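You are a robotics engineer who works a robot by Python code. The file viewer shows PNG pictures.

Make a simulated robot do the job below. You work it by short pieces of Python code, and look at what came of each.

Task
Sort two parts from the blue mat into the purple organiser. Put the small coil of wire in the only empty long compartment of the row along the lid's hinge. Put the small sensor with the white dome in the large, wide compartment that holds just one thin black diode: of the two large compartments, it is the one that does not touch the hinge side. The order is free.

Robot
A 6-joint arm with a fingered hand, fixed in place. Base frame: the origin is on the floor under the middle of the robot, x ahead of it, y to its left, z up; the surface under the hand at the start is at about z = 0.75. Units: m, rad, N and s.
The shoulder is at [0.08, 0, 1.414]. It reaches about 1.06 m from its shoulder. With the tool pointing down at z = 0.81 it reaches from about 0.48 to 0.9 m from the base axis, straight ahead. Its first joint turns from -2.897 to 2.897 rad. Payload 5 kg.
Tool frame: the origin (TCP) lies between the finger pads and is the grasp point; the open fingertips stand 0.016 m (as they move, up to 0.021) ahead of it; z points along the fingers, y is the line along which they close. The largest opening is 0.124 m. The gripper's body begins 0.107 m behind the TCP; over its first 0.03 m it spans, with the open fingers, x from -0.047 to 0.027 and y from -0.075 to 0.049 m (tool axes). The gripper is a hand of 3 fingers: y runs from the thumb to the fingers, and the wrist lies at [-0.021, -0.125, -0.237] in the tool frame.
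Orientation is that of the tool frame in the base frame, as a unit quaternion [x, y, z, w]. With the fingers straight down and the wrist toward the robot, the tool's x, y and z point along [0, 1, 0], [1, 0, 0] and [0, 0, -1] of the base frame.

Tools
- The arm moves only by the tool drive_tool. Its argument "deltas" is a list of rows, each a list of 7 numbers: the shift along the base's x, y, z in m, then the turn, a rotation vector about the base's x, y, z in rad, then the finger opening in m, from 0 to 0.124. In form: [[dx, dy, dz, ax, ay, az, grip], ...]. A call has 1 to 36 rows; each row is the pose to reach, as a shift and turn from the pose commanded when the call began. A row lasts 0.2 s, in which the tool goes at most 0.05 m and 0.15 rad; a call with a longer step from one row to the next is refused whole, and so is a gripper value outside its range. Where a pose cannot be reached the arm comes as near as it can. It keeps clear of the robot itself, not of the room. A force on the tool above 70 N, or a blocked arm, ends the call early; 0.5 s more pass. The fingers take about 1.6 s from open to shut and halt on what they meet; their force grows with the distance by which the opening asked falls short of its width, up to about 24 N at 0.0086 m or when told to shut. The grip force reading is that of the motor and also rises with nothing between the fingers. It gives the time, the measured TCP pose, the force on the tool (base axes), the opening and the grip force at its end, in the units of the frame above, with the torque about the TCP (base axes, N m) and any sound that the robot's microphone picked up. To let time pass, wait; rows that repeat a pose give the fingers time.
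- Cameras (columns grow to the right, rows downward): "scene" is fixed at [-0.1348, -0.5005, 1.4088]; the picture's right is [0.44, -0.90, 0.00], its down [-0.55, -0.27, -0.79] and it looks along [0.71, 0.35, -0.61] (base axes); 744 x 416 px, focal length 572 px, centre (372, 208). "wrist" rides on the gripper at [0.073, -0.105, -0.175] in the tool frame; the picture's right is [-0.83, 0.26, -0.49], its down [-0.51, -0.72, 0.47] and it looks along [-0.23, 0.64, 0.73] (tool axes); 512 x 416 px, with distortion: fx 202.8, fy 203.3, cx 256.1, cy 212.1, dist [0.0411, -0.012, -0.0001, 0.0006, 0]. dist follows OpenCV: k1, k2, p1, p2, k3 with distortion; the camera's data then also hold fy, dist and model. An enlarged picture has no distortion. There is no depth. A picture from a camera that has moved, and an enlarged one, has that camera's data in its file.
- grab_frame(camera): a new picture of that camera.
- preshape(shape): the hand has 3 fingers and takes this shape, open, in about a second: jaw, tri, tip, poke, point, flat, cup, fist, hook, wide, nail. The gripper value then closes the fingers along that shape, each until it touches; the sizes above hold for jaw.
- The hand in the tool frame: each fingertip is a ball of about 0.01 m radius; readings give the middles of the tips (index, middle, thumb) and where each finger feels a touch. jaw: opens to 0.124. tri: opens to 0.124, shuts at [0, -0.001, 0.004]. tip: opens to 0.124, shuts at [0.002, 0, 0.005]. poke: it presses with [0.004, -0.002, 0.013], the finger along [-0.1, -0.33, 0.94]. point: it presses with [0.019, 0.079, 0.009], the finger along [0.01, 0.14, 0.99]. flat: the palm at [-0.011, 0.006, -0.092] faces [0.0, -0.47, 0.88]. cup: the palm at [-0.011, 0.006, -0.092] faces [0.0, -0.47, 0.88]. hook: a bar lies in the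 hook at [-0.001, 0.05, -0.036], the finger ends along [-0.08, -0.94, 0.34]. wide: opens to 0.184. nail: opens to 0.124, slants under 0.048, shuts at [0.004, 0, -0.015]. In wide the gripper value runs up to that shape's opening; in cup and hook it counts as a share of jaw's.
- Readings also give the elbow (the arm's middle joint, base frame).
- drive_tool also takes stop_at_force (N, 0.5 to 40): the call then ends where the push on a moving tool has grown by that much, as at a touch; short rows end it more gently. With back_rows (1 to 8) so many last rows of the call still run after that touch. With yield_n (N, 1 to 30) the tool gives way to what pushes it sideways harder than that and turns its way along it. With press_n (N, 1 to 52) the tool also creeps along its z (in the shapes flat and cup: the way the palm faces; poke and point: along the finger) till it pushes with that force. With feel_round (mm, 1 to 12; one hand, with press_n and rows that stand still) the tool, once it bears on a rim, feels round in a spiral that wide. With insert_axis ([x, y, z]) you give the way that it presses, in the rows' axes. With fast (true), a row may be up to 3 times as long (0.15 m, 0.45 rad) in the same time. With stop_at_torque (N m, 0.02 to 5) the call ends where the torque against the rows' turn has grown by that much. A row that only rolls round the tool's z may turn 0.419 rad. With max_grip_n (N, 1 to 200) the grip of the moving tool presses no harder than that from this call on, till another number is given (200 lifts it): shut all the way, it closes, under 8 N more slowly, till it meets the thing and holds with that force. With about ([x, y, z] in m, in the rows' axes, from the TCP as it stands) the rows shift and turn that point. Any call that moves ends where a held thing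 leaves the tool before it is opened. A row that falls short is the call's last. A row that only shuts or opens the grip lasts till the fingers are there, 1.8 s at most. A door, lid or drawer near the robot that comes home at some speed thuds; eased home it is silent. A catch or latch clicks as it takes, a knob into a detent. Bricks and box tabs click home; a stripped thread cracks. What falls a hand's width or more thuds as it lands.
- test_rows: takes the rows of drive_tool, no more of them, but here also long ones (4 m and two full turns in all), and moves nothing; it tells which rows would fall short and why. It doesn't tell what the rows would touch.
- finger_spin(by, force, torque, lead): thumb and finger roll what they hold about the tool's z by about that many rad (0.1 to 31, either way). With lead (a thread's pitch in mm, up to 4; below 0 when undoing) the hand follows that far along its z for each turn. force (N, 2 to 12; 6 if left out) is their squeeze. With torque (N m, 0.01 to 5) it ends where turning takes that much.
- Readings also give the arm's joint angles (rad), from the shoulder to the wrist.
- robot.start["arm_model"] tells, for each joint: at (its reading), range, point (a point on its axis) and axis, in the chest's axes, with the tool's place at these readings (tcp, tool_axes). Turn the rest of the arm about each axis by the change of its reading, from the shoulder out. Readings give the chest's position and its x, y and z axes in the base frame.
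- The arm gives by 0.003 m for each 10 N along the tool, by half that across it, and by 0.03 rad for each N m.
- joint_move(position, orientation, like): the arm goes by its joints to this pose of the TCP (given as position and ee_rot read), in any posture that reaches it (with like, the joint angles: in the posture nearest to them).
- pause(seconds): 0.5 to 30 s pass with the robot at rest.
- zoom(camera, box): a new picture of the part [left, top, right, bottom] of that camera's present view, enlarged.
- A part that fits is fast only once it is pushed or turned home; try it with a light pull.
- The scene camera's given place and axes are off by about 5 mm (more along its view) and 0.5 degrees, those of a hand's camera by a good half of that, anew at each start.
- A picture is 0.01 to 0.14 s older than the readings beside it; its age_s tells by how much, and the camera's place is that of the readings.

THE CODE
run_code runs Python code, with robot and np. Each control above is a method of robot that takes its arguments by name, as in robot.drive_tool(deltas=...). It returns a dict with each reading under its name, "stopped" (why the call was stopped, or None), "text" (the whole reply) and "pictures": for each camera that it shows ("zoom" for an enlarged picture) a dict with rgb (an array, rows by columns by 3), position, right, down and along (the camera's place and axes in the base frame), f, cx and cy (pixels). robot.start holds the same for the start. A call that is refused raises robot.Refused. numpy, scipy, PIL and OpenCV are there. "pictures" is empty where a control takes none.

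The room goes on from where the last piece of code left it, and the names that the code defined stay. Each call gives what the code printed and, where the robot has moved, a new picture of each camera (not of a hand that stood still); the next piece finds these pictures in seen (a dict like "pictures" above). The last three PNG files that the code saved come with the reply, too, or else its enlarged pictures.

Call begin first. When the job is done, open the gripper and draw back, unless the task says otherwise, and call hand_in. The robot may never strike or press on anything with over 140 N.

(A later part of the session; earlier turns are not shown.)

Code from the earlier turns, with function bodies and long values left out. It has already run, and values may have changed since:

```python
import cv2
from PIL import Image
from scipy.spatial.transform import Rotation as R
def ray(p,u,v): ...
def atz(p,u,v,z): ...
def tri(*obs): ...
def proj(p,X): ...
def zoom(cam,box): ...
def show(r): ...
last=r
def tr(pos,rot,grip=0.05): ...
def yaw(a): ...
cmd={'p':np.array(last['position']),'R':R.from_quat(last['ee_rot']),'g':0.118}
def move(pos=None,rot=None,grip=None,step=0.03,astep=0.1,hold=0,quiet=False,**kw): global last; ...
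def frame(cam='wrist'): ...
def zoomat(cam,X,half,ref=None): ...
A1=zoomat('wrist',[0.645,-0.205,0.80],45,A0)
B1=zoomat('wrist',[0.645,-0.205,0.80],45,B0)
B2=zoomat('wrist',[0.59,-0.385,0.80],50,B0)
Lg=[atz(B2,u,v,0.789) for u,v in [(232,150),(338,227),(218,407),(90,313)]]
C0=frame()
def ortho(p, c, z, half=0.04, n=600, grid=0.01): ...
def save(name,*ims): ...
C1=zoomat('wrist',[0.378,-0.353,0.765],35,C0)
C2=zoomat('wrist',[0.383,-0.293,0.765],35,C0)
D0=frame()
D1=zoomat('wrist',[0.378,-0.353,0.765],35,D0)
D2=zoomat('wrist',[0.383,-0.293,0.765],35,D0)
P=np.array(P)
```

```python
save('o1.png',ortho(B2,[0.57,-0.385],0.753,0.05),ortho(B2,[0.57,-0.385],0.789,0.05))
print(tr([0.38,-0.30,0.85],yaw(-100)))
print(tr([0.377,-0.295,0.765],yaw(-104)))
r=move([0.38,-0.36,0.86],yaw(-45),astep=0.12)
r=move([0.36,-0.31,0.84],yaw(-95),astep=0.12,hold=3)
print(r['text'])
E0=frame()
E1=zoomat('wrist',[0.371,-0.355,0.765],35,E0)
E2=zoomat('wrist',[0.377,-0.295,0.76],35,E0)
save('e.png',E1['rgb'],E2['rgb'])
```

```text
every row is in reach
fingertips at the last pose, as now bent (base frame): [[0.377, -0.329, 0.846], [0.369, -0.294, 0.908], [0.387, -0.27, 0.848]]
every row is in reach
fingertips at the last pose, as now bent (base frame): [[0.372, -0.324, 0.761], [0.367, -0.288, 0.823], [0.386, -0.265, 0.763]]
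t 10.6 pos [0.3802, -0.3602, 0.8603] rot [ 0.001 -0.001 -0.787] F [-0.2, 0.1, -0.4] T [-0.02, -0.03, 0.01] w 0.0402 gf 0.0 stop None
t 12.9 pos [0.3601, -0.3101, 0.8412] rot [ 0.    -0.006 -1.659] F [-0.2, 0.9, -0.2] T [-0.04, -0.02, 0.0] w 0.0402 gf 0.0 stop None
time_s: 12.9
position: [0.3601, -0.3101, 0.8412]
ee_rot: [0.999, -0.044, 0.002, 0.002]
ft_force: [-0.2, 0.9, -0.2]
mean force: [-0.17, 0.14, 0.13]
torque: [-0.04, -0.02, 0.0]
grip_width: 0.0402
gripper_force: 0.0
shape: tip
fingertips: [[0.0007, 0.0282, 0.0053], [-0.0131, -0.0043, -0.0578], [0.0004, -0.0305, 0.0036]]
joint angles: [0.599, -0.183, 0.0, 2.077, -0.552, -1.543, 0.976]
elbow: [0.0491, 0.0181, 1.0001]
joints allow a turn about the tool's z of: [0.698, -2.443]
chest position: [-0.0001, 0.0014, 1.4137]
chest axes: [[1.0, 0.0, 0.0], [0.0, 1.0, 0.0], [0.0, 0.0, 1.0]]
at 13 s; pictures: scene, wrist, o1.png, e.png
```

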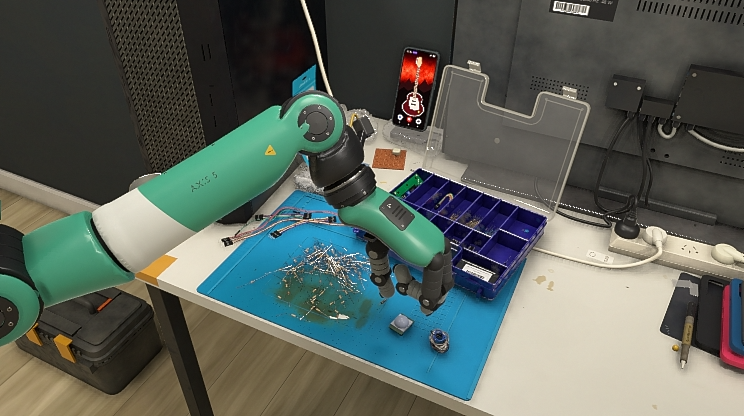

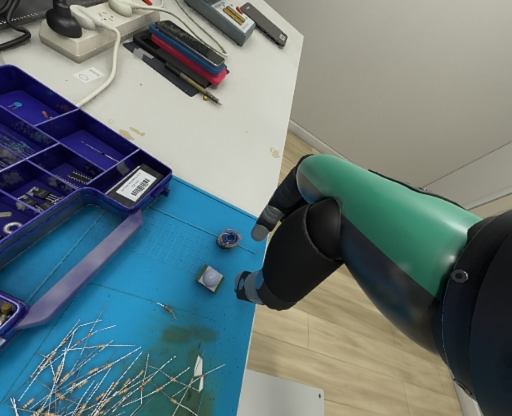

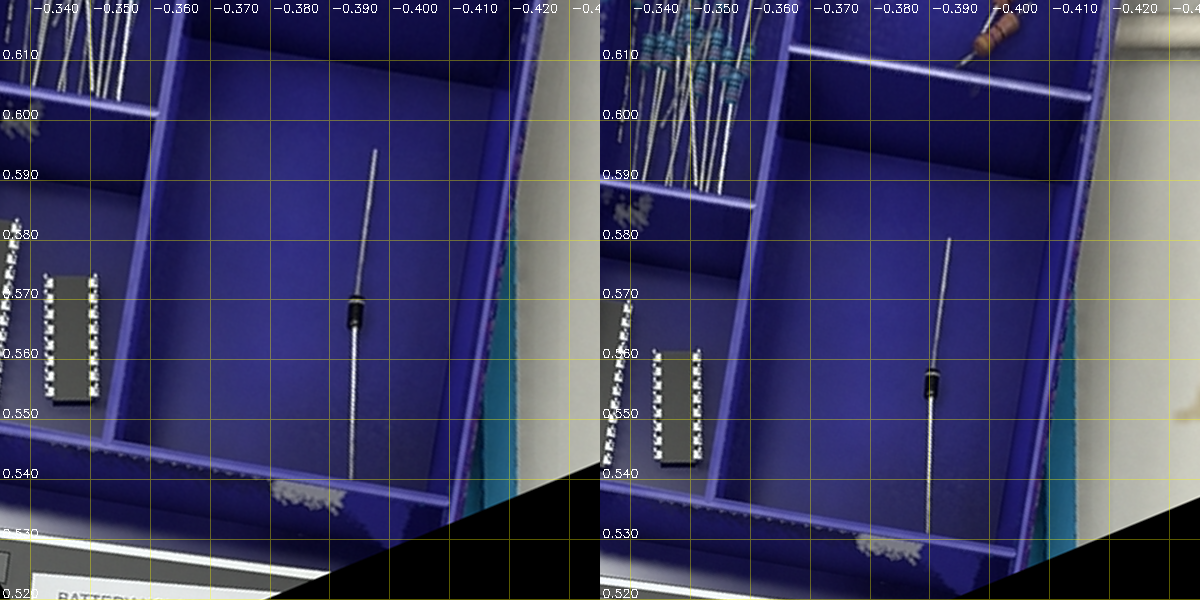

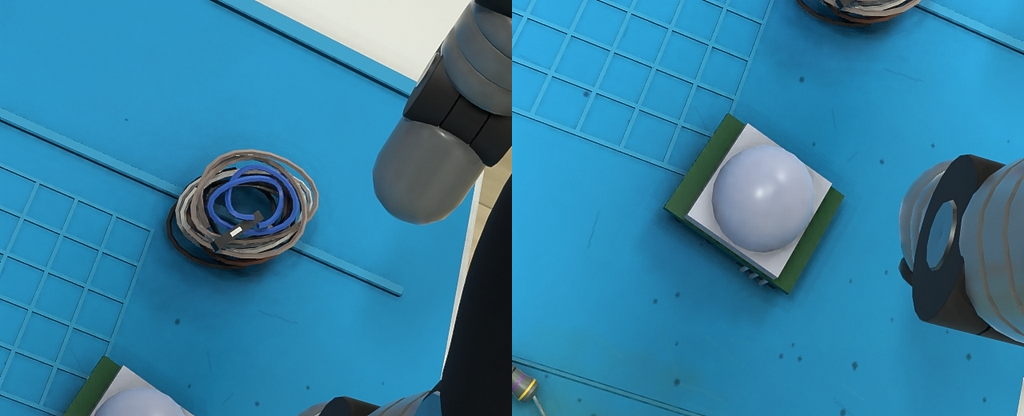

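```python
from scipy.optimize import least_squares
obs={}
cs=[((276,138),(774,174),(665,207)),((384,225),(864,249),(729,113)),((213,393),(724,340),(844,196)),((93,298),(625,258),(788,294)),((254,156),(756,180),(688,214)),((361,242),(844,253),(747,124)),((237,365),(742,319),(832,184)),((120,273),(648,241),(777,278)),((454,81),(924,174),(586,94))]
for i,(a,b,c) in enumerate(cs): obs['s%d'%i]=[(C2,*a),(D2,b[0]-512,b[1]),(E2,c[0]-512,c[1])]
obs['spot']=[(C1,98,183),(D1,121,194),(E1,177,322),(E2,289,79)]
obs['conn']=[(C1,203,225),(D1,205,203),(E1,237,231)]
for i,(a,b,w) in enumerate([((339,94),(408,131),(274,55)),((405,147),(481,193),(303,80)),((177,274),(140,266),(196,123)),((261,334),(240,341),(229,152))]):
    obs['l%d'%i]=[(A1,*a),(B1,*b)]
def corr(p,x):
    M=np.stack([p['right'],p['down'],p['along']],1)
    q=dict(p); q['position']=p['position']+M@x[:3]; M2=M@R.from_rotvec(x[3:]).as_matrix()
    q['right'],q['down'],q['along']=M2.T; return q
def res(x):
    out=[]
    for k,o in obs.items():
        oo=[(corr(p,x),u,v) for p,u,v in o]; X,_=tri(*oo)
        for p,u,v in oo:
            c,d=ray(p,u,v); out+=list((np.eye(3)-np.outer(d,d))@(X-c)/0.0006)
    return np.r_[out,x[:3]/0.003,x[3:]/0.005]
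print(np.sum(res(np.zeros(6))**2))
s=least_squares(res,np.zeros(6),x_scale=0.003); xc=s.x; print(xc,2*s.cost,np.sqrt(np.diag(np.linalg.inv(s.jac.T@s.jac))))
for k,o in obs.items(): print(k,tri(*[(corr(p,xc),u,v) for p,u,v in o]))
H=zoom('scene',[340,200,480,330])
```

```text
248.99950657043755
[ 0.0001 -0.0005  0.0003 -0.0053  0.0071  0.0037] 9.989947469868069 [0.0017 0.0017 0.0023 0.0041 0.0037 0.0025]
s0 (array([ 0.3963, -0.2886,  0.758 ]), array([0.0002, 0.0002, 0.    ]))
s1 (array([ 0.3905, -0.3116,  0.7583]), array([0.0002, 0.0002, 0.0001]))
s2 (array([ 0.3599, -0.304 ,  0.7573]), array([0.0002, 0.0002, 0.    ]))
s3 (array([ 0.3658, -0.281 ,  0.7571]), array([0.0004, 0.0003, 0.0001]))
s4 (array([ 0.3918, -0.288 ,  0.7606]), array([0.0002, 0.0002, 0.0001]))
s5 (array([ 0.3864, -0.31  ,  0.7604]), array([0.0003, 0.0002, 0.0001]))
s6 (array([ 0.3642, -0.3047,  0.7599]), array([0.0003, 0.0003, 0.0001]))
s7 (array([ 0.3698, -0.2824,  0.7597]), array([0.0003, 0.0002, 0.0001]))
s8 (array([ 0.4192, -0.3074,  0.7496]), array([0.0001, 0.0001, 0.    ]))
spot (array([ 0.3755, -0.3285,  0.7499]), array([0.0001, 0.0003, 0.    , 0.0002]))
conn (array([ 0.3733, -0.3463,  0.769 ]), array([0.0002, 0.0003, 0.0002]))
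l0 (array([ 0.7194, -0.2128,  0.7859]), array([0.0004, 0.0004]))
l1 (array([ 0.7111, -0.2471,  0.7873]), array([0.0002, 0.0002]))
l2 (array([ 0.6158, -0.1947,  0.7888]), array([0.0006, 0.0006]))
l3 (array([ 0.6099, -0.2293,  0.7883]), array([0.0001, 0.0001]))
at 13 s; pictures: 059_zoom.png
```

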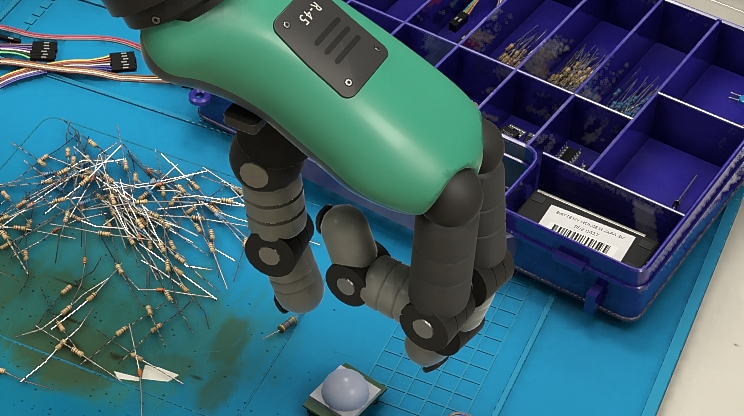

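```python
def totool(X,r=None):
    r=r or last; return R.from_quat(r['ee_rot']).inv().apply(np.array(X)-np.array(r['position']))
def tobase(x,r=None):
    r=r or last; return R.from_quat(r['ee_rot']).apply(x)+np.array(r['position'])
def toolplane(p,u,v,x):
    o,d=ray(p,u,v); o=totool(o); d=R.from_quat(last['ee_rot']).inv().apply(d); return o+d*(x-o[0])/d[0]
for t in last['fingertips']: print(t,proj(H,tobase(t)))
for n,u,v,x in [('thumbtip',300,292,0),('thumb dip',268,256,-0.012),('thumb mcp',255,175,-0.014),('mid tip',340,226,-0.013),('mid dip',346,287,-0.025),('mid pip',424,328,-0.027),('mid mcp',460,195,-0.016)]:
    print(n,toolplane(H,u,v,x))
H=zoom('scene',[350,230,460,330])
```

```text
[0.0007, 0.0282, 0.0053] [427.2061 367.4101]
[-0.0131, -0.0043, -0.0578] [346.2805 249.5277]
[0.0004, -0.0305, 0.0036] [303.992  311.2709]
thumbtip [-0.     -0.0324 -0.0075]
thumb dip [-0.012  -0.041  -0.0346]
thumb mcp [-0.014  -0.0458 -0.0787]
mid tip [-0.013  -0.0075 -0.069 ]
mid dip [-0.025   0.0024 -0.0509]
mid pip [-0.027   0.0377 -0.049 ]
mid mcp [-0.016   0.043  -0.1121]
at 13 s; pictures: 060_zoom.png
```

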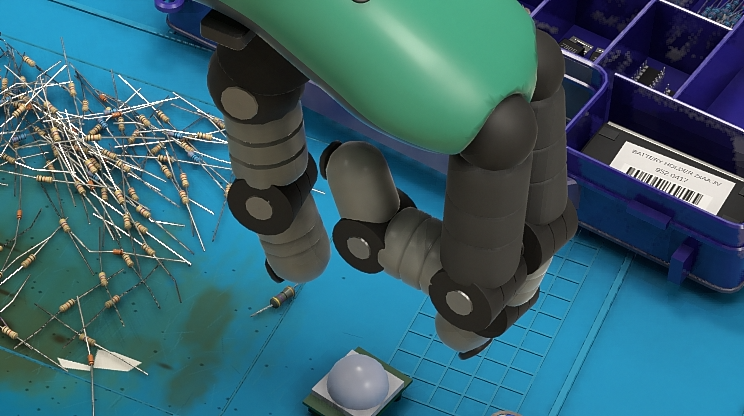

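```python
def cz(cam,X,half):
    p=frame(cam); z=zoomat(cam,X,half,p); return corr(z,xc) if cam=='wrist' else z
def ortho_raw(p,c,z,half,n=600): return ortho(p,c,z,half,n,grid=10)
c=[0.372,-0.357]
im=ortho_raw(corr(C1,xc),c,0.761,0.025)
hsv=cv2.cvtColor(im,cv2.COLOR_RGB2HSV)
m=((im[...,0].astype(int)>0.6*im[...,2])&(im.sum(-1)>60)).astype(np.uint8)
m=cv2.morphologyEx(m,cv2.MORPH_OPEN,np.ones((3,3)))
pts=np.argwhere(m); xy=np.array(c)+0.025-pts*0.05/599
for a in range(0,180,10):
    u=np.array([np.cos(np.radians(a)),np.sin(np.radians(a))]); s=xy@u; print(a,round(np.ptp(s),4),end='; ')
hull=cv2.convexHull((xy*1000).astype(np.float32)); M=cv2.moments(hull); print('\nc',M['m10']/M['m00'],M['m01']/M['m00'],np.degrees(0.5*np.arctan2(2*M['mu11'],M['mu20']-M['mu02'])))
print(tr([0.372,-0.357,0.766],yaw(30)))
r=move([0.38,-0.35,0.86],yaw(-30),astep=0.12)
r=move([0.3717,-0.3572,0.82],yaw(31),0.052,astep=0.12,hold=3)
print(r['text'])
F1=cz('wrist',[0.3717,-0.3572,0.785],55)
```

```text
0 0.0319; 10 0.0339; 20 0.0352; 30 0.0358; 40 0.0361; 50 0.0357; 60 0.0348; 70 0.0329; 80 0.0317; 90 0.0301; 100 0.0285; 110 0.028; 120 0.028; 130 0.0283; 140 0.0285; 150 0.029; 160 0.0296; 170 0.0303; 
c 371.2756473143886 -356.8191192242568 36.92758711304934
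every row is in reach
fingertips at the last pose, as now bent (base frame): [[0.396, -0.342, 0.76], [0.375, -0.37, 0.823], [0.345, -0.372, 0.763]]
t 15.3 pos [0.3806, -0.351, 0.8598] rot [ 0.     0.003 -0.519] F [0.3, -0.5, 0.9] T [0.03, 0.01, 0.04] w 0.0402 gf 0.0 stop None
t 17.7 pos [0.372, -0.357, 0.8213] rot [ 0.007 -0.001  0.544] F [0.0, -0.2, 0.1] T [-0.02, -0.02, -0.01] w 0.0513 gf 0.2 stop None
time_s: 17.7
position: [0.372, -0.357, 0.8213]
ee_rot: [0.491, 0.871, 0.003, -0.002]
ft_force: [0.0, -0.2, 0.1]
mean force: [0.16, 0.02, -0.31]
torque: [-0.02, -0.02, -0.01]
grip_width: 0.0513
gripper_force: 0.2
shape: tip
fingertips: [[-0.0003, 0.0359, 0.0043], [-0.0131, -0.0043, -0.0578], [0.0002, -0.0372, 0.0029]]
joint angles: [1.152, 0.185, 0.0, 1.616, 0.667, -1.833, -1.527]
elbow: [0.1258, -0.103, 1.0138]
joints allow a turn about the tool's z of: [3.142, -0.349]
chest position: [-0.0001, 0.0013, 1.4137]
chest axes: [[1.0, 0.0, 0.0], [0.0, 1.0, 0.0001], [0.0, -0.0001, 1.0]]
at 18 s; pictures: scene, wrist, 065_zoom.png
```

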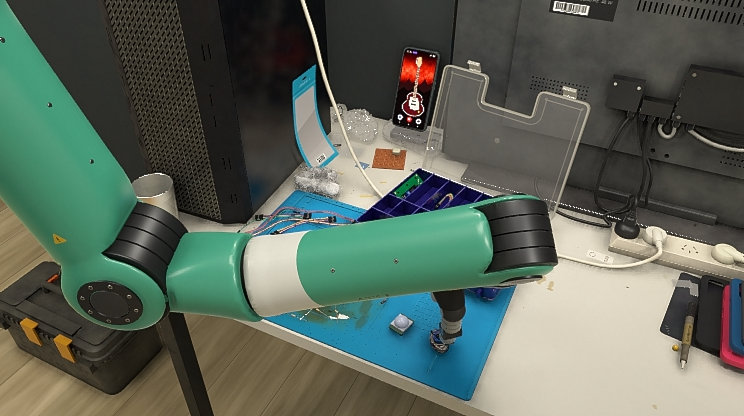

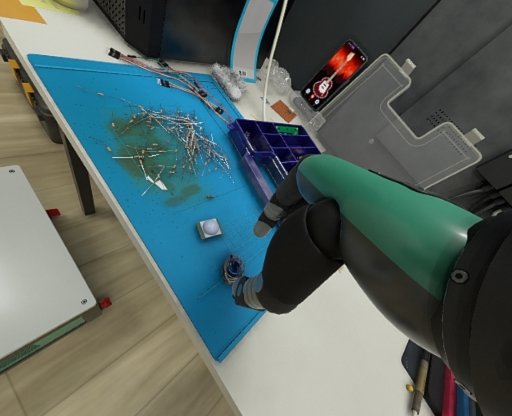

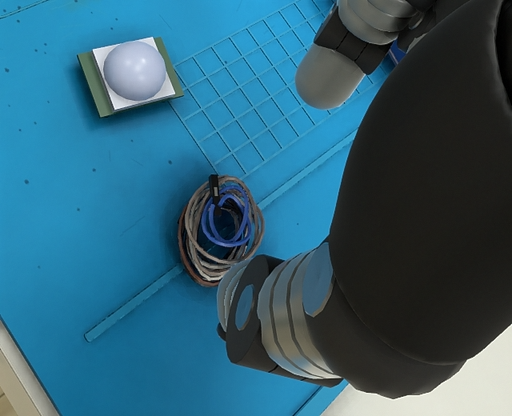

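```python
def mark(p,pts,col=(255,0,0)):
    im=np.ascontiguousarray(p['rgb']).copy()
    for X in pts:
        u,v=proj(p,X); cv2.drawMarker(im,(int(round(u)),int(round(v))),col,cv2.MARKER_CROSS,10,1)
    return im
print([proj(F1,tobase(t)) for t in last['fingertips']], proj(F1,[0.3733,-0.3463,0.769]))
r=move([0.3713,-0.3570,0.785],yaw(34),step=0.01,hold=1)
r=move([0.3713,-0.3570,0.767],step=0.004,hold=2,stop_at_force=3)
print(r['text'])
F2=cz('wrist',[0.3713,-0.357,0.765],45)
G=zoom('scene',[400,305,480,375])
save('f.png',mark(F2,[tobase(t) for t in last['fingertips']]+[[0.3713,-0.357,0.761]]),G['rgb'])
```

```text
[array([335.3482,  77.1077]), array([486.7477, 132.2026]), array([268.1753, 303.5366])] [217.0244 194.1016]
t 18.8 pos [0.371, -0.3563, 0.7858] rot [ 0.003 -0.003  0.594] F [-0.8, -0.6, 0.6] T [0.02, -0.03, 0.02] w 0.0513 gf 0.1 stop None
t 20.6 pos [0.371, -0.3584, 0.7693] rot [ 0.001 -0.001  0.593] F [-0.4, -0.4, 0.9] T [-0.01, -0.04, 0.0] w 0.0513 gf 0.1 stop stopped in row 6: the force on the tool changed by as much as was asked; the commanded pose now lies on the row's line, as far along as the tool got
time_s: 20.6
position: [0.371, -0.3584, 0.7693]
ee_rot: [0.47, 0.883, 0.001, 0.0]
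ft_force: [-0.4, -0.4, 0.9]
torque: [-0.01, -0.04, 0.0]
grip_width: 0.0513
gripper_force: 0.1
shape: tip
fingertips: [[-0.0007, 0.0352, 0.0055], [-0.0131, -0.0043, -0.0578], [0.0002, -0.0372, 0.0029]]
touch: [[0.0048, 0.0389, 0.0157], -, -]
joint angles: [1.15, 0.192, 0.0, 1.466, 0.648, -1.747, -1.655]
elbow: [0.1257, -0.1074, 1.0162]
joints allow a turn about the tool's z of: [3.316, -0.698]
chest position: [-0.0001, 0.0014, 1.4137]
chest axes: [[1.0, 0.0, 0.0], [0.0, 1.0, 0.0], [0.0, 0.0, 1.0]]
stopped in row 6: the force on the tool changed by as much as was asked; the commanded pose now lies on the row's line, as far along as the tool got
at 21 s; pictures: scene, wrist, f.png
```

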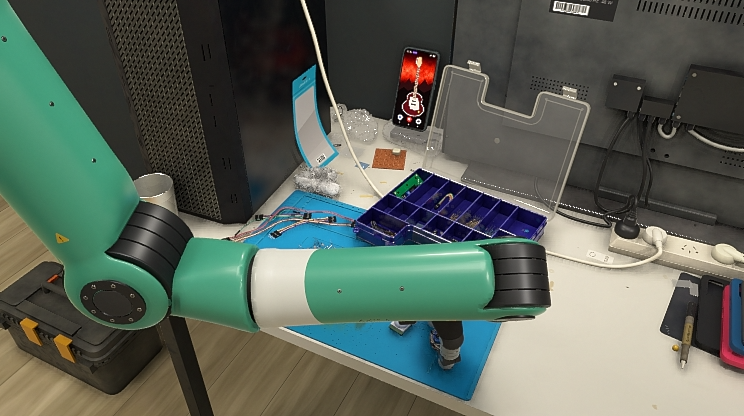

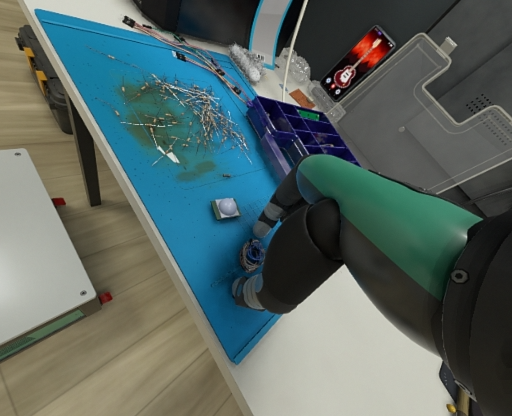

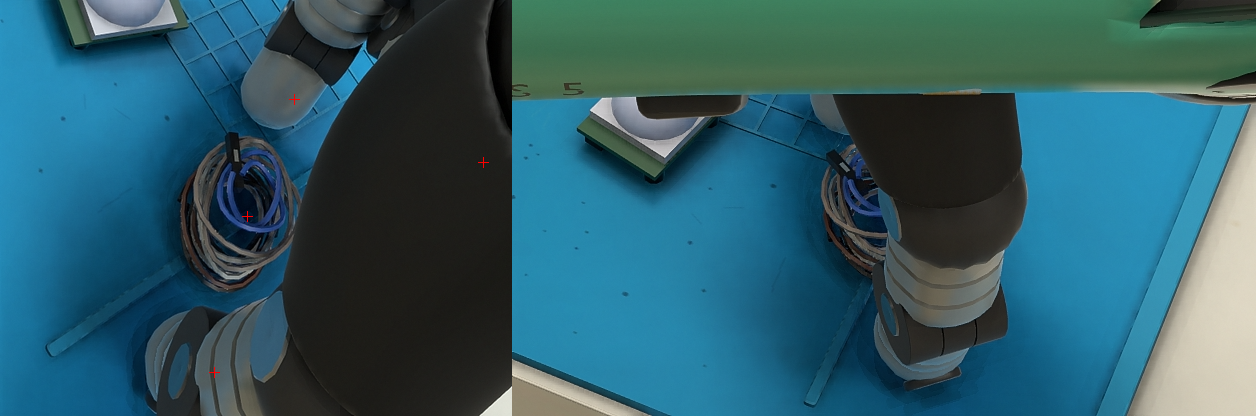

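```python
def uncorr(p,x):
    M2=np.stack([p['right'],p['down'],p['along']],1); M=M2@R.from_rotvec(x[3:]).inv().as_matrix()
    q=dict(p); q['position']=p['position']-M@x[:3]; q['right'],q['down'],q['along']=M.T; return q
F1r=uncorr(F1,xc);F2r=uncorr(F2,xc)
r=move(np.array(last['position'])+[0,0,0.0012],yaw(34),hold=3)
p=frame(); tipz=zoomat('wrist',tobase(last['fingertips'][0]),35,p); tipr=last
tips=np.mean([robot.pause(seconds=0.5)['fingertips'] for i in range(4)],0); print(tips)
save('f.png',cv2.resize(mark(tipz,[tobase(tips[0])]),None,fx=2,fy=2),cv2.resize(F1r['rgb'],None,fx=2,fy=2))
```

```text
t 21.5 pos [0.3712, -0.3571, 0.7706] rot [ 0.001 -0.001  0.593] F [0.5, 0.3, 0.1] T [-0.02, 0.03, 0.0] w 0.0513 gf 0.2 stop None
[[-0.0007  0.0352  0.0055]
 [-0.0131 -0.0043 -0.0578]
 [ 0.0002 -0.0372  0.0029]]
at 24 s; pictures: scene, wrist
```

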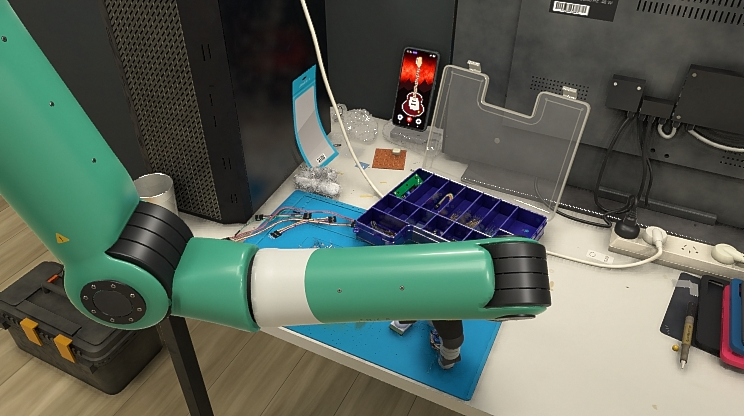

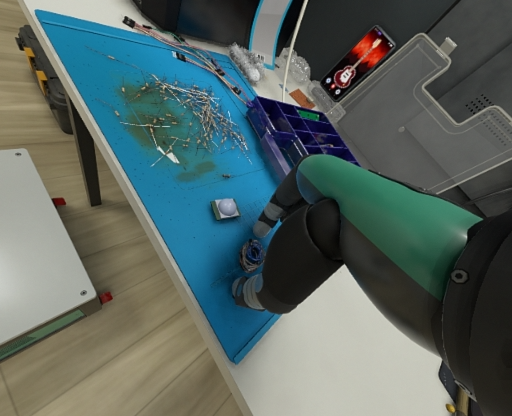

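```python
cnt=[0]
_save=save
def sv(*ims):
    cnt[0]+=1; _save('im%03d.png'%cnt[0],*ims)
sv(cv2.resize(mark(tipz,[tobase(tips[0])]),None,fx=2,fy=2))
sv(cv2.resize(F1r['rgb'],None,fx=2,fy=2))
```

```text
at 24 s; pictures: im001.png, im002.png
```

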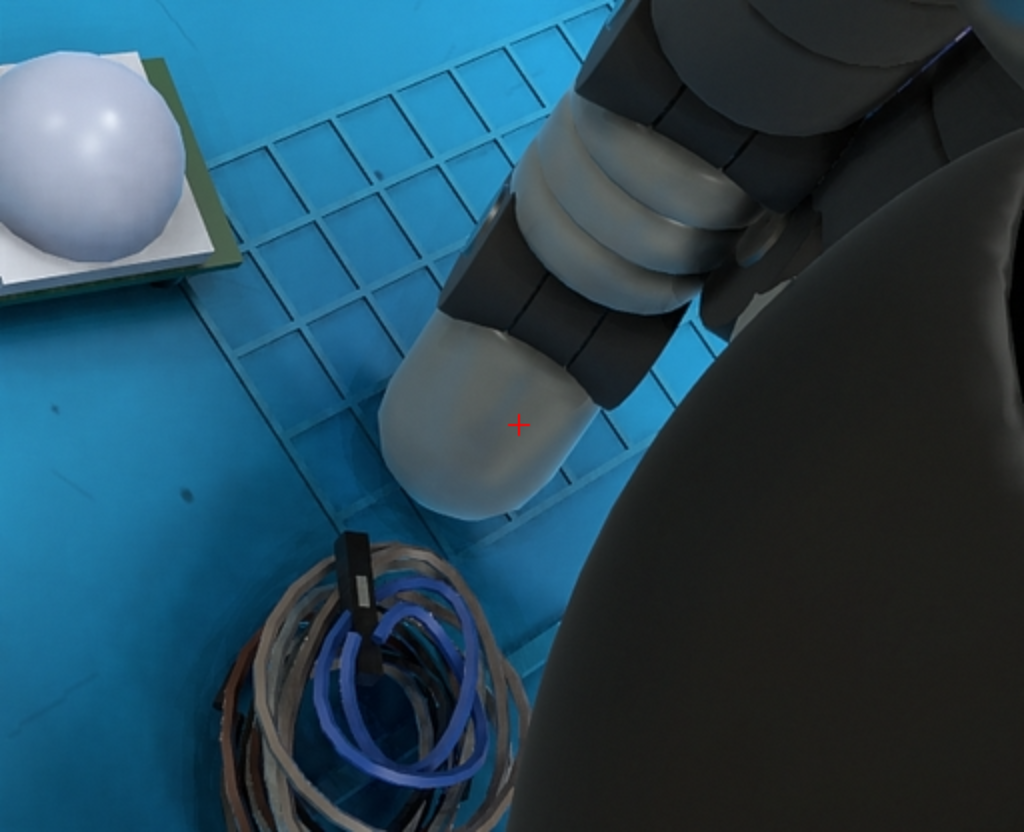

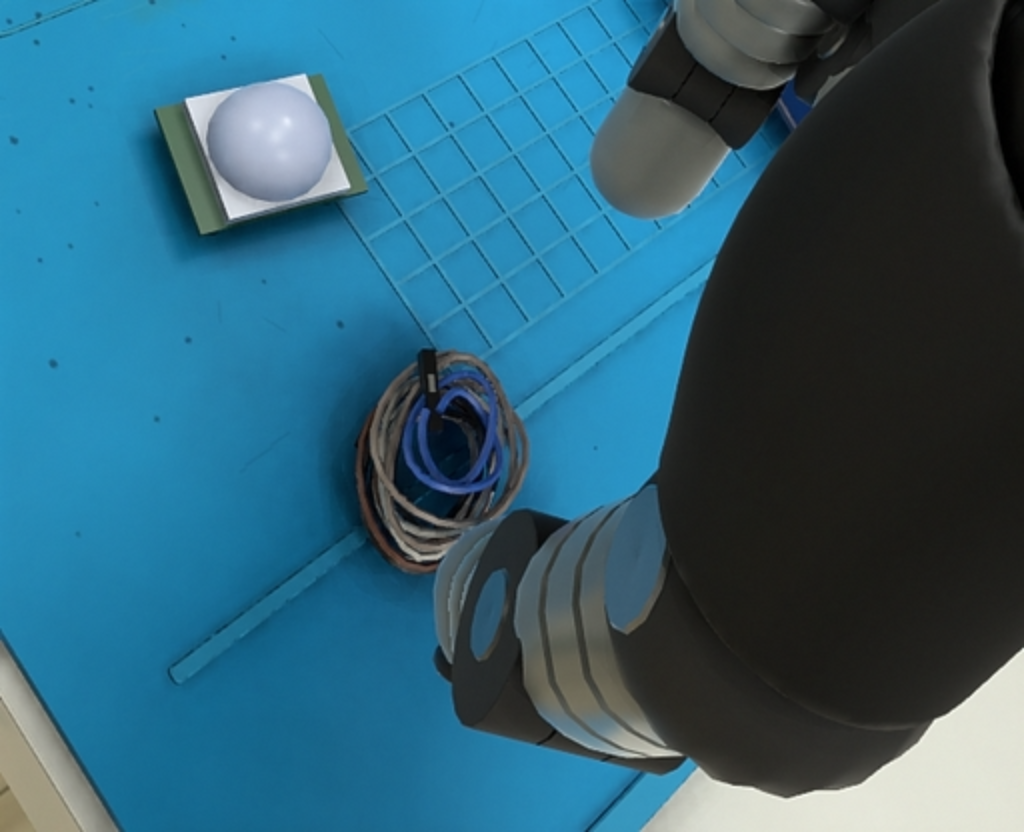

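```python
last=robot.pause(seconds=0.5); show(last)
p=frame(); tipz2=zoomat('wrist',tobase(last['fingertips'][0]),35,p); tipr=last
print(totool(tipz2['position']),proj(tipz2,tobase(last['fingertips'][0])),proj(tipz,tobase(last['fingertips'][0])),tipz2['cx'],tipz['cx'],tipz2['cy'],tipz['cy'])
Xtip=tobase([0.0003,0.0357,0.005])
obs['spot']+=[(F1r,170,162),(tipz,93,247)]
obs['s8']+=[(F1r,226,62),(tipz,189,88)]
obs['conn']+=[(F1r,216,191),(tipz,181.5,295.5)]
obs['s1']+=[(F1r,184,96),(tipz,121,131)]
obs['s0']+=[(F1r,161,37),(tipz,82,29)]
obs['s2']+=[(F1r,100,117)]
obs['s3']+=[(F1r,77,54)]
def res2(x):
    out=list(res(x))
    for k in ('spot','s8'):
        X,_=tri(*[(corr(p,x),u,v) for p,u,v in obs[k]]); out.append((X[2]-0.7535)/0.001)
    c,d=ray(corr(tipz,x),236.5,213.5); out+=list((np.eye(3)-np.outer(d,d))@(Xtip-c)/0.001)
    return np.array(out)
s=least_squares(res2,xc,x_scale=0.003); print(s.x,2*s.cost,np.sqrt(np.diag(np.linalg.inv(s.jac.T@s.jac))),s.fun[-5:])
xc2=s.x
for k,o in obs.items(): print(k,tri(*[(corr(p,xc2),u,v) for p,u,v in o]))
```

```text
t 24.1 pos [0.3712, -0.3572, 0.7706] rot [ 0.001 -0.001  0.593] F [0.2, 0.3, 0.3] T [-0.03, -0.01, -0.03] w 0.0513 gf 0.0 stop None
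[ 0.0732 -0.106  -0.1749] [259.5983 212.3576] [259.7691 212.3568] 209.3 209.3 107.5 107.5
[ 0.0028 -0.0033 -0.0031 -0.0099  0.0047  0.0048] 29.463136912719502 [0.001  0.001  0.0008 0.0033 0.0034 0.0017] [-0.0762 -0.0279  0.4447  0.4896  0.4241]
s0 (array([ 0.3962, -0.2881,  0.7617]), array([0.0004, 0.    , 0.0001, 0.0006, 0.0004]))
s1 (array([ 0.3903, -0.3113,  0.7617]), array([0.0004, 0.0003, 0.0001, 0.0003, 0.0004]))
s2 (array([ 0.3596, -0.3035,  0.7611]), array([0.0004, 0.0001, 0.0001, 0.0005]))
s3 (array([ 0.3655, -0.2803,  0.761 ]), array([0.0006, 0.0001, 0.0001, 0.0006]))
s4 (array([ 0.3917, -0.2877,  0.7642]), array([0.0001, 0.0001, 0.    ]))
s5 (array([ 0.3862, -0.3098,  0.764 ]), array([0.0004, 0.0003, 0.0002]))
s6 (array([ 0.3639, -0.3043,  0.7635]), array([0.0004, 0.0003, 0.0002]))
s7 (array([ 0.3696, -0.282 ,  0.7634]), array([0.0002, 0.0001, 0.0001]))
s8 (array([ 0.4191, -0.307 ,  0.7535]), array([0.0004, 0.0003, 0.0001, 0.0009, 0.0003]))
spot (array([ 0.3753, -0.3281,  0.7534]), array([0.0003, 0.0001, 0.    , 0.0002, 0.0005, 0.0004]))
conn (array([ 0.3731, -0.346 ,  0.7726]), array([0.0004, 0.0001, 0.0002, 0.0006, 0.0004]))
l0 (array([ 0.7186, -0.213 ,  0.7898]), array([0.0005, 0.0005]))
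l1 (array([ 0.7102, -0.2473,  0.7913]), array([0., 0.]))
l2 (array([ 0.615 , -0.1947,  0.7933]), array([0.0007, 0.0007]))
l3 (array([ 0.609 , -0.2293,  0.7928]), array([0.0003, 0.0003]))
at 24 s; pictures: scene, wrist, 083_zoom.png
```

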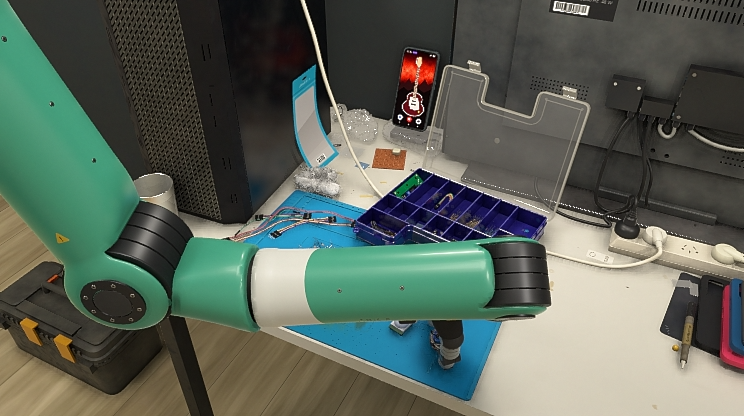

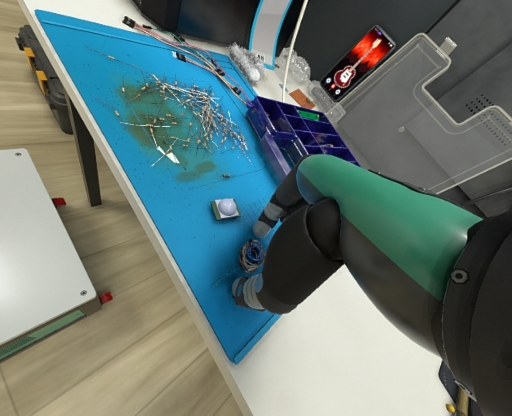

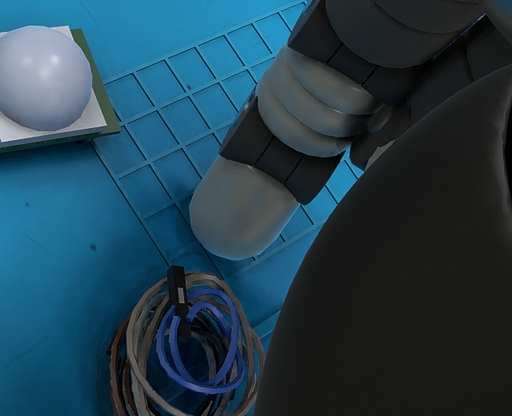

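```python
xc=xc2
cmd['p']=np.array([0.3712,-0.3572,0.7706])
r=move([0.3711,-0.3568,0.7700],hold=1)
r=move(grip=0.0,max_grip_n=6)
r=move(hold=3)
print(r['text'])
F3=cz('wrist',[0.3713,-0.357,0.765],40)
G=zoom('scene',[400,305,480,375])
sv(mark(F3,[tobase(t) for t in last['fingertips']]),G['rgb'])
```

```text
t 24.5 pos [0.371, -0.3565, 0.7708] rot [ 0.001 -0.001  0.593] F [-0.5, -0.6, 0.2] T [0.02, 0.01, 0.01] w 0.0513 gf 0.2 stop None
t 26.6 pos [0.371, -0.3565, 0.7708] rot [ 0.001 -0.001  0.593] F [0.1, -0.3, -0.2] T [-0.03, 0.06, 0.0] w 0.0361 gf 5.5 stop None
t 27.6 pos [0.371, -0.3565, 0.7707] rot [ 0.001 -0.001  0.593] F [0.0, -0.5, -0.9] T [0.0, 0.0, -0.01] w 0.0364 gf 5.9 stop None
time_s: 27.6
position: [0.371, -0.3565, 0.7707]
ee_rot: [0.47, 0.883, 0.001, 0.0]
ft_force: [0.0, -0.5, -0.9]
mean force: [-0.03, -0.09, 0.19]
torque: [0.0, 0.0, -0.01]
grip_width: 0.0364
gripper_force: 5.9
shape: tip
fingertips: [[0.0013, 0.0286, 0.004], [-0.0131, -0.0027, -0.071], [0.0005, -0.0234, 0.0034]]
touch: [[-0.0009, 0.0211, 0.0048], -, [-0.0005, -0.0159, 0.0043]]
joint angles: [1.15, 0.19, 0.0, 1.471, 0.648, -1.749, -1.653]
elbow: [0.1255, -0.1082, 1.014]
joints allow a turn about the tool's z of: [3.316, -0.524]
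chest position: [-0.0001, 0.0013, 1.4137]
chest axes: [[1.0, 0.0, 0.0], [0.0, 1.0, 0.0], [0.0, 0.0, 1.0]]
at 28 s; pictures: scene, wrist, im003.png
```

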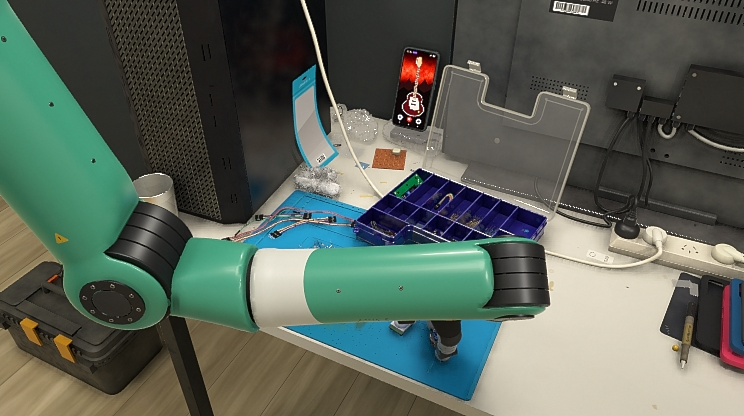

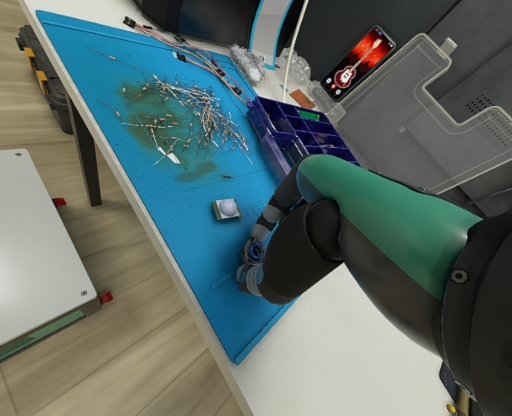

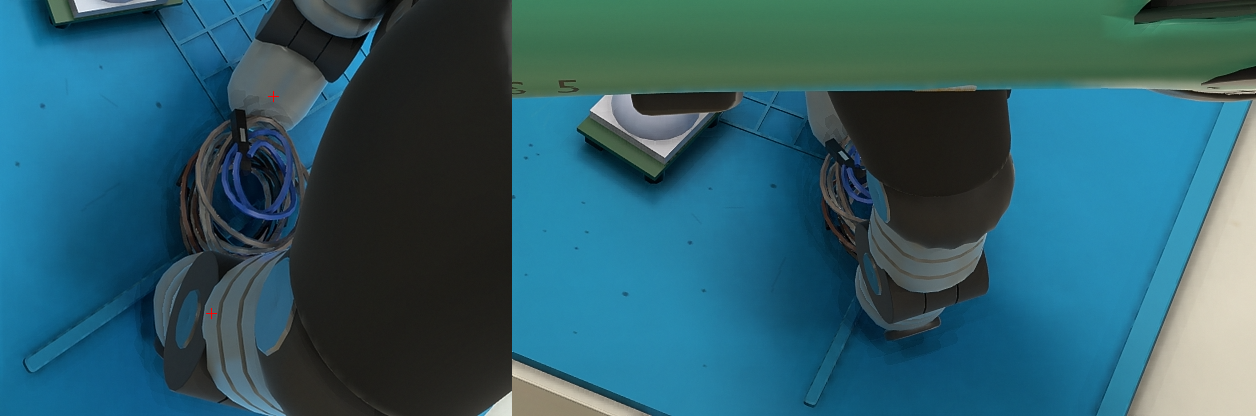

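```python
r=move([0.3711,-0.3568,0.785],step=0.005)
r=move([0.3711,-0.3568,0.84],step=0.012,hold=2)
print(r['text'])
F4=cz('wrist',tobase([0,0,0.005]),40)
G=zoomat('scene',tobase([0,0,0.0]),35)
sv(mark(F4,[tobase(t) for t in last['fingertips']]),G['rgb'])
print(tr([0.66,-0.22,0.84],yaw(-9.5)));print(tr([0.66,-0.22,0.77],yaw(-9.5)))
```

```text
t 28.8 pos [0.3719, -0.3582, 0.7852] rot [ 0.001 -0.001  0.593] F [0.2, 0.2, 0.5] T [0.04, 0.0, 0.02] w 0.0364 gf 5.8 stop None
t 30.3 pos [0.37, -0.3565, 0.8404] rot [ 0.001 -0.001  0.593] F [-0.5, -0.6, 0.4] T [0.04, 0.0, 0.0] w 0.0364 gf 5.7 stop None
time_s: 30.3
position: [0.37, -0.3565, 0.8404]
ee_rot: [0.47, 0.883, 0.001, 0.0]
ft_force: [-0.5, -0.6, 0.4]
mean force: [-0.14, -0.6, -0.18]
torque: [0.04, 0.0, 0.0]
grip_width: 0.0364
gripper_force: 5.7
shape: tip
fingertips: [[0.0013, 0.0286, 0.004], [-0.0131, -0.0027, -0.071], [0.0005, -0.0234, 0.0034]]
touch: [[-0.0009, 0.0221, 0.0038], -, [-0.0013, -0.0154, 0.0043]]
joint angles: [1.148, 0.202, 0.0, 1.644, 0.677, -1.895, -1.534]
elbow: [0.1307, -0.1107, 1.0159]
joints allow a turn about the tool's z of: [2.967, -0.175]
chest position: [-0.0001, 0.0013, 1.4137]
chest axes: [[1.0, 0.0, 0.0], [0.0, 1.0, 0.0], [0.0, 0.0, 1.0]]
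every row is in reach
fingertips at the last pose, as now bent (base frame): [[0.69, -0.224, 0.836], [0.656, -0.233, 0.911], [0.637, -0.216, 0.837]]
every row is in reach
fingertips at the last pose, as now bent (base frame): [[0.69, -0.224, 0.766], [0.656, -0.233, 0.841], [0.637, -0.216, 0.767]]
at 30 s; pictures: scene, wrist, im004.png
```

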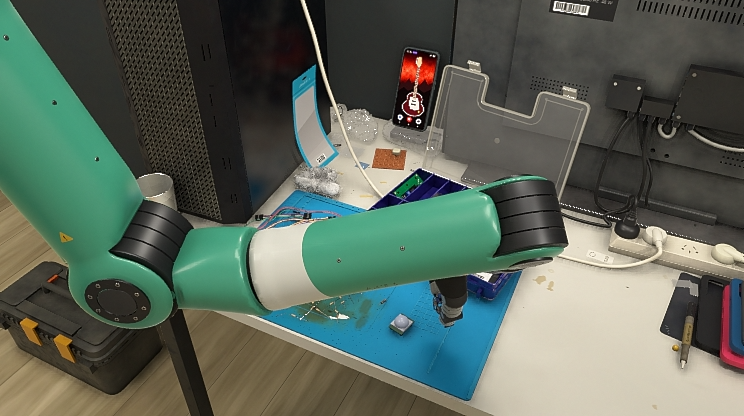

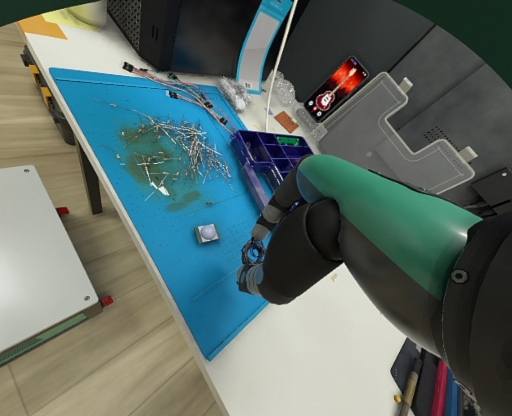

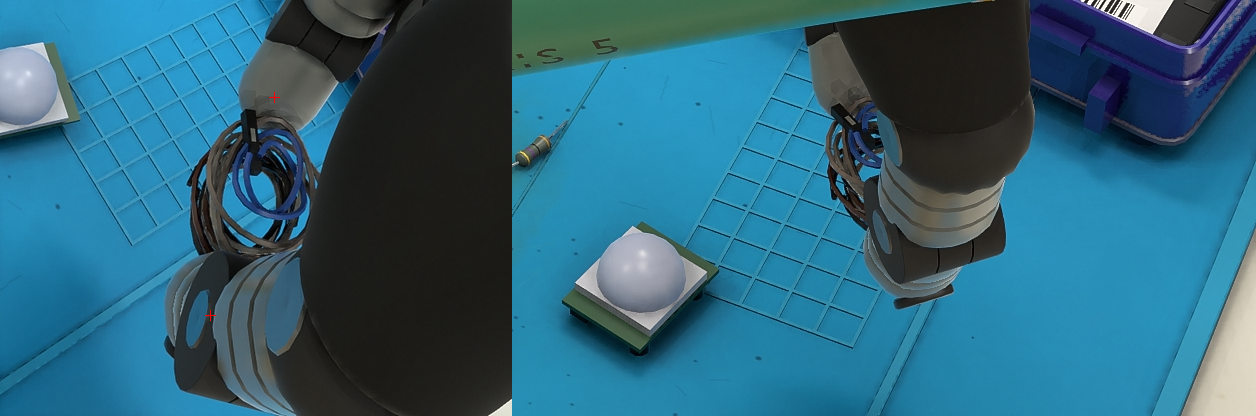

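```python
r=move([0.42,-0.34,0.86],yaw(-15),step=0.015,astep=0.08)
r=move([0.48,-0.32,0.88],yaw(-72),step=0.015,astep=0.08,hold=2)
last=robot.pause(seconds=0.5); print(last['text'])
H2=zoomat('scene',tobase([0,0.005,-0.025]),42)
print([proj(H2,tobase(t)) for t in last['fingertips']])
sv(cv2.resize(H2['rgb'],None,fx=1.7,fy=1.7))
```

```text
t 32.8 pos [0.4104, -0.3431, 0.8563] rot [ 0.004  0.004 -0.113] F [-1.1, 0.3, -0.7] T [-0.02, 0.02, -0.02] w 0.0231 gf 0.0 stop stopped in row 11: the held thing left the tool; the commanded pose is now the measured one
t 36.9 pos [0.4801, -0.3191, 0.8789] rot [-0.003 -0.006 -1.258] F [-0.4, 0.1, 0.3] T [0.0, -0.02, 0.01] w 0.0004 gf 5.7 stop None
time_s: 37.5
position: [0.48, -0.319, 0.879]
ee_rot: [0.988, 0.157, 0.001, 0.003]
ft_force: [-0.3, 0.1, 0.0]
mean force: [0.23, -0.1, 0.19]
torque: [0.02, 0.0, 0.01]
grip_width: 0.0004
gripper_force: 6.4
shape: tip
fingertips: [[0.0038, 0.0057, 0.0047], [-0.0128, -0.0048, -0.0628], [-0.0013, -0.0084, 0.0035]]
joint angles: [0.545, 0.021, 0.0, 1.979, -0.408, -1.487, 0.639]
elbow: [0.1237, -0.0267, 1.0012]
chest position: [-0.0001, 0.0014, 1.4137]
chest axes: [[1.0, 0.0, 0.0], [0.0, 1.0, 0.0], [0.0, 0.0, 1.0]]
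[array([371.9293, 281.8933]), array([350.7856, 128.7435]), array([323.0411, 285.6713])]
at 38 s; pictures: scene, wrist, im005.png
```

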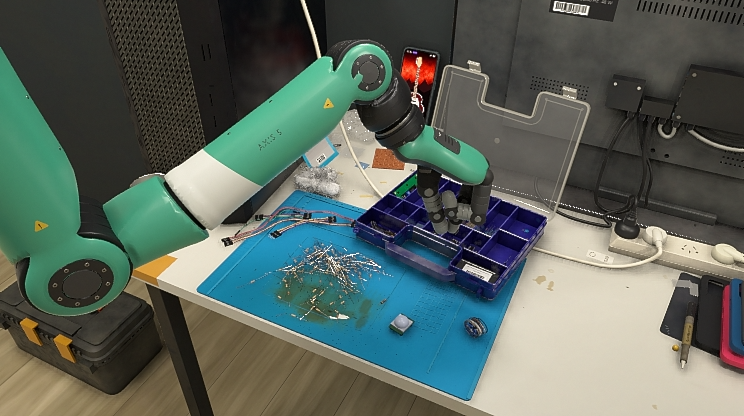

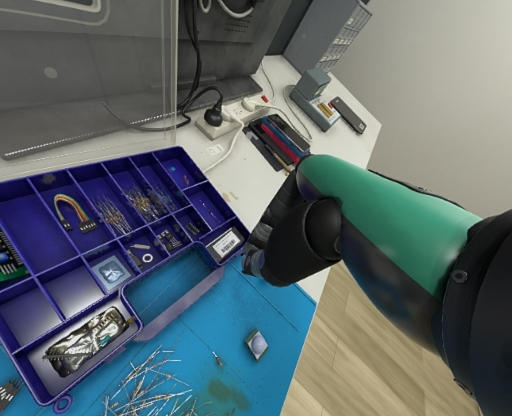

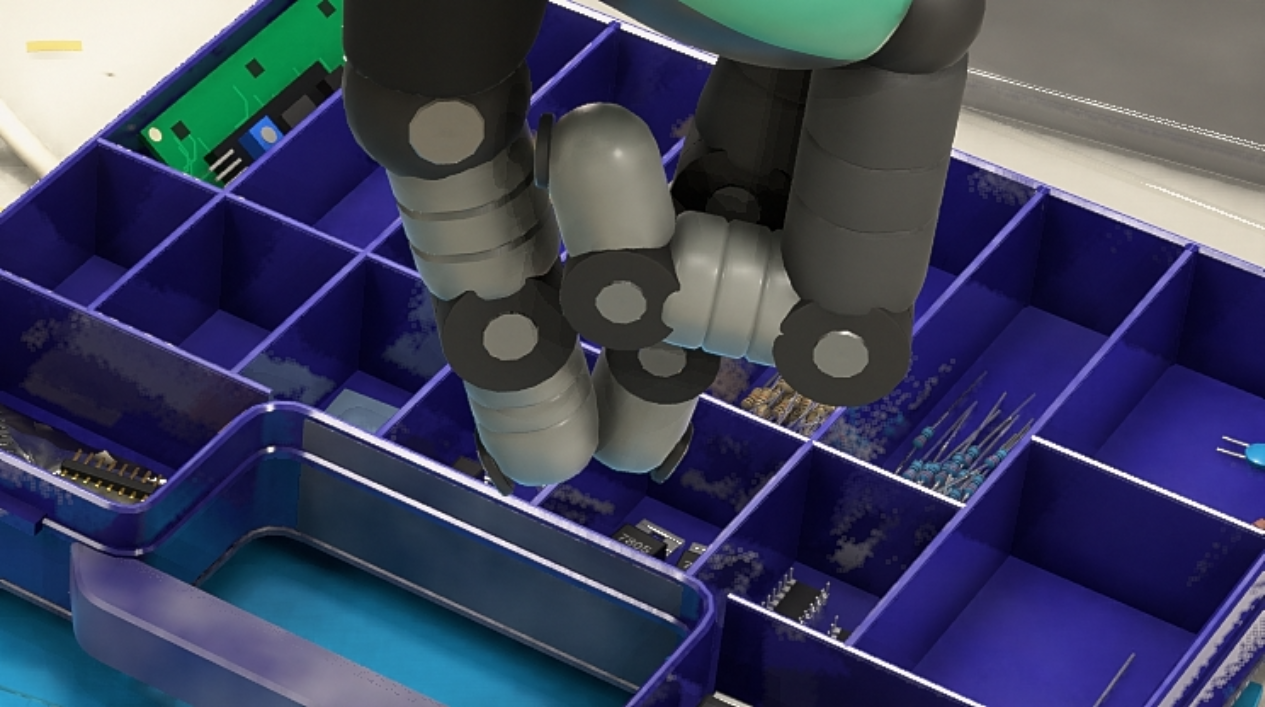

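```python
G=zoom('scene',[440,295,520,360])
print(atz(G,372,220,0.78))
r=move([0.47,-0.40,0.86],yaw(-20),0.05,astep=0.12,max_grip_n=200)
r=move([0.47,-0.44,0.84],yaw(0),0.05,hold=2); last=robot.pause(seconds=0.5)
J0=frame()
J1=cz('wrist',[0.42,-0.385,0.765],35)
sv(G['rgb'],J1['rgb'])
```

```text
[ 0.4144 -0.3995  0.78  ]
t 42.3 pos [0.4706, -0.4003, 0.86] rot [ 0.001 -0.001 -0.345] F [0.4, 0.1, -0.6] T [0.01, 0.0, -0.01] w 0.0497 gf 0.1 stop None
t 43.5 pos [0.4713, -0.4402, 0.8393] rot [0.    0.    0.003] F [0.0, 0.2, -0.3] T [0.01, -0.01, -0.01] w 0.0497 gf 0.1 stop None
at 44 s; pictures: scene, wrist, im006.png
```

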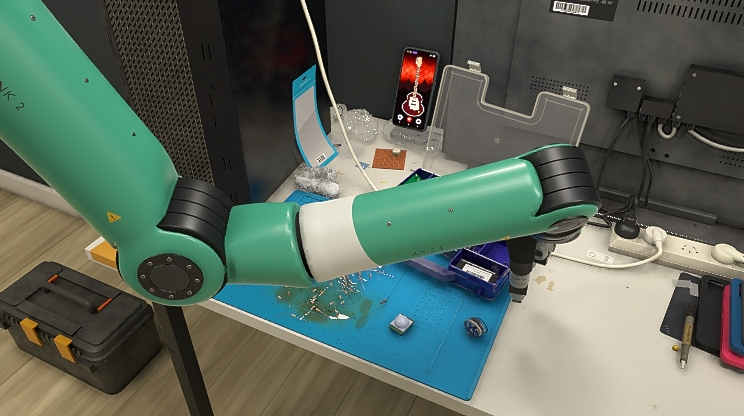

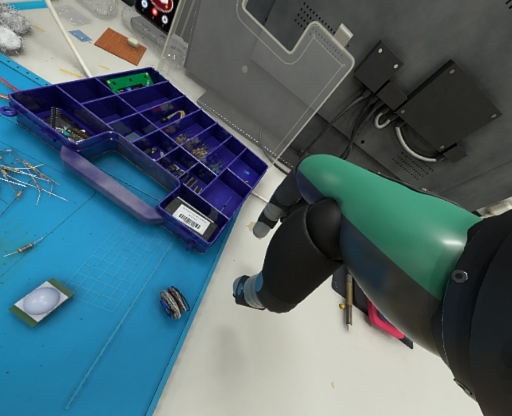

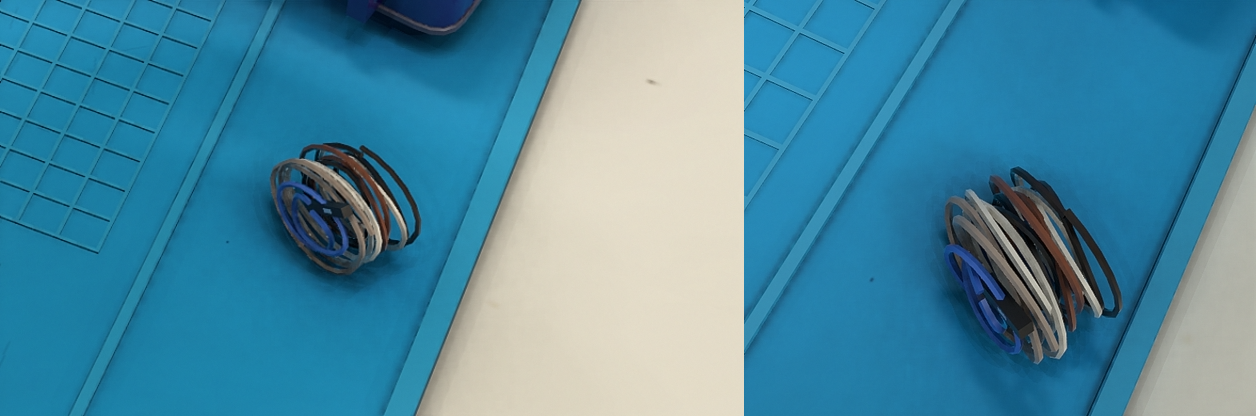

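```python
_move=move
class Stop(Exception): pass
def move(*a,ok=False,**k):
    r=_move(*a,**k)
    if r['stopped'] and not ok: raise Stop(r['stopped'])
    return r
def settle():
    global last
    last=robot.pause(seconds=0.5); return last
Xc=atz(J1,1032-744,265,0.768); print(Xc)
move([Xc[0]+0.105,Xc[1]-0.073,0.835],hold=1); settle()
K1=cz('wrist',Xc,35)
move([0.40,-0.42,0.83],hold=1); settle()
K2=cz('wrist',Xc,35)
sv(K1['rgb'],K2['rgb'])
sv(ortho(K1,Xc,0.768,0.03),ortho(J1,Xc,0.768,0.03))
```

```text
[ 0.414  -0.3957  0.768 ]
t 44.9 pos [0.5194, -0.4684, 0.8353] rot [0.001 0.001 0.   ] F [0.1, -0.4, -0.5] T [-0.03, -0.01, 0.0] w 0.0498 gf 0.2 stop None
t 47.0 pos [0.4005, -0.421, 0.8295] rot [-0.001 -0.001 -0.003] F [0.9, 0.7, -0.1] T [0.01, 0.01, 0.03] w 0.0498 gf 0.0 stop None
at 47 s; pictures: scene, wrist, im007.png, im008.png
```

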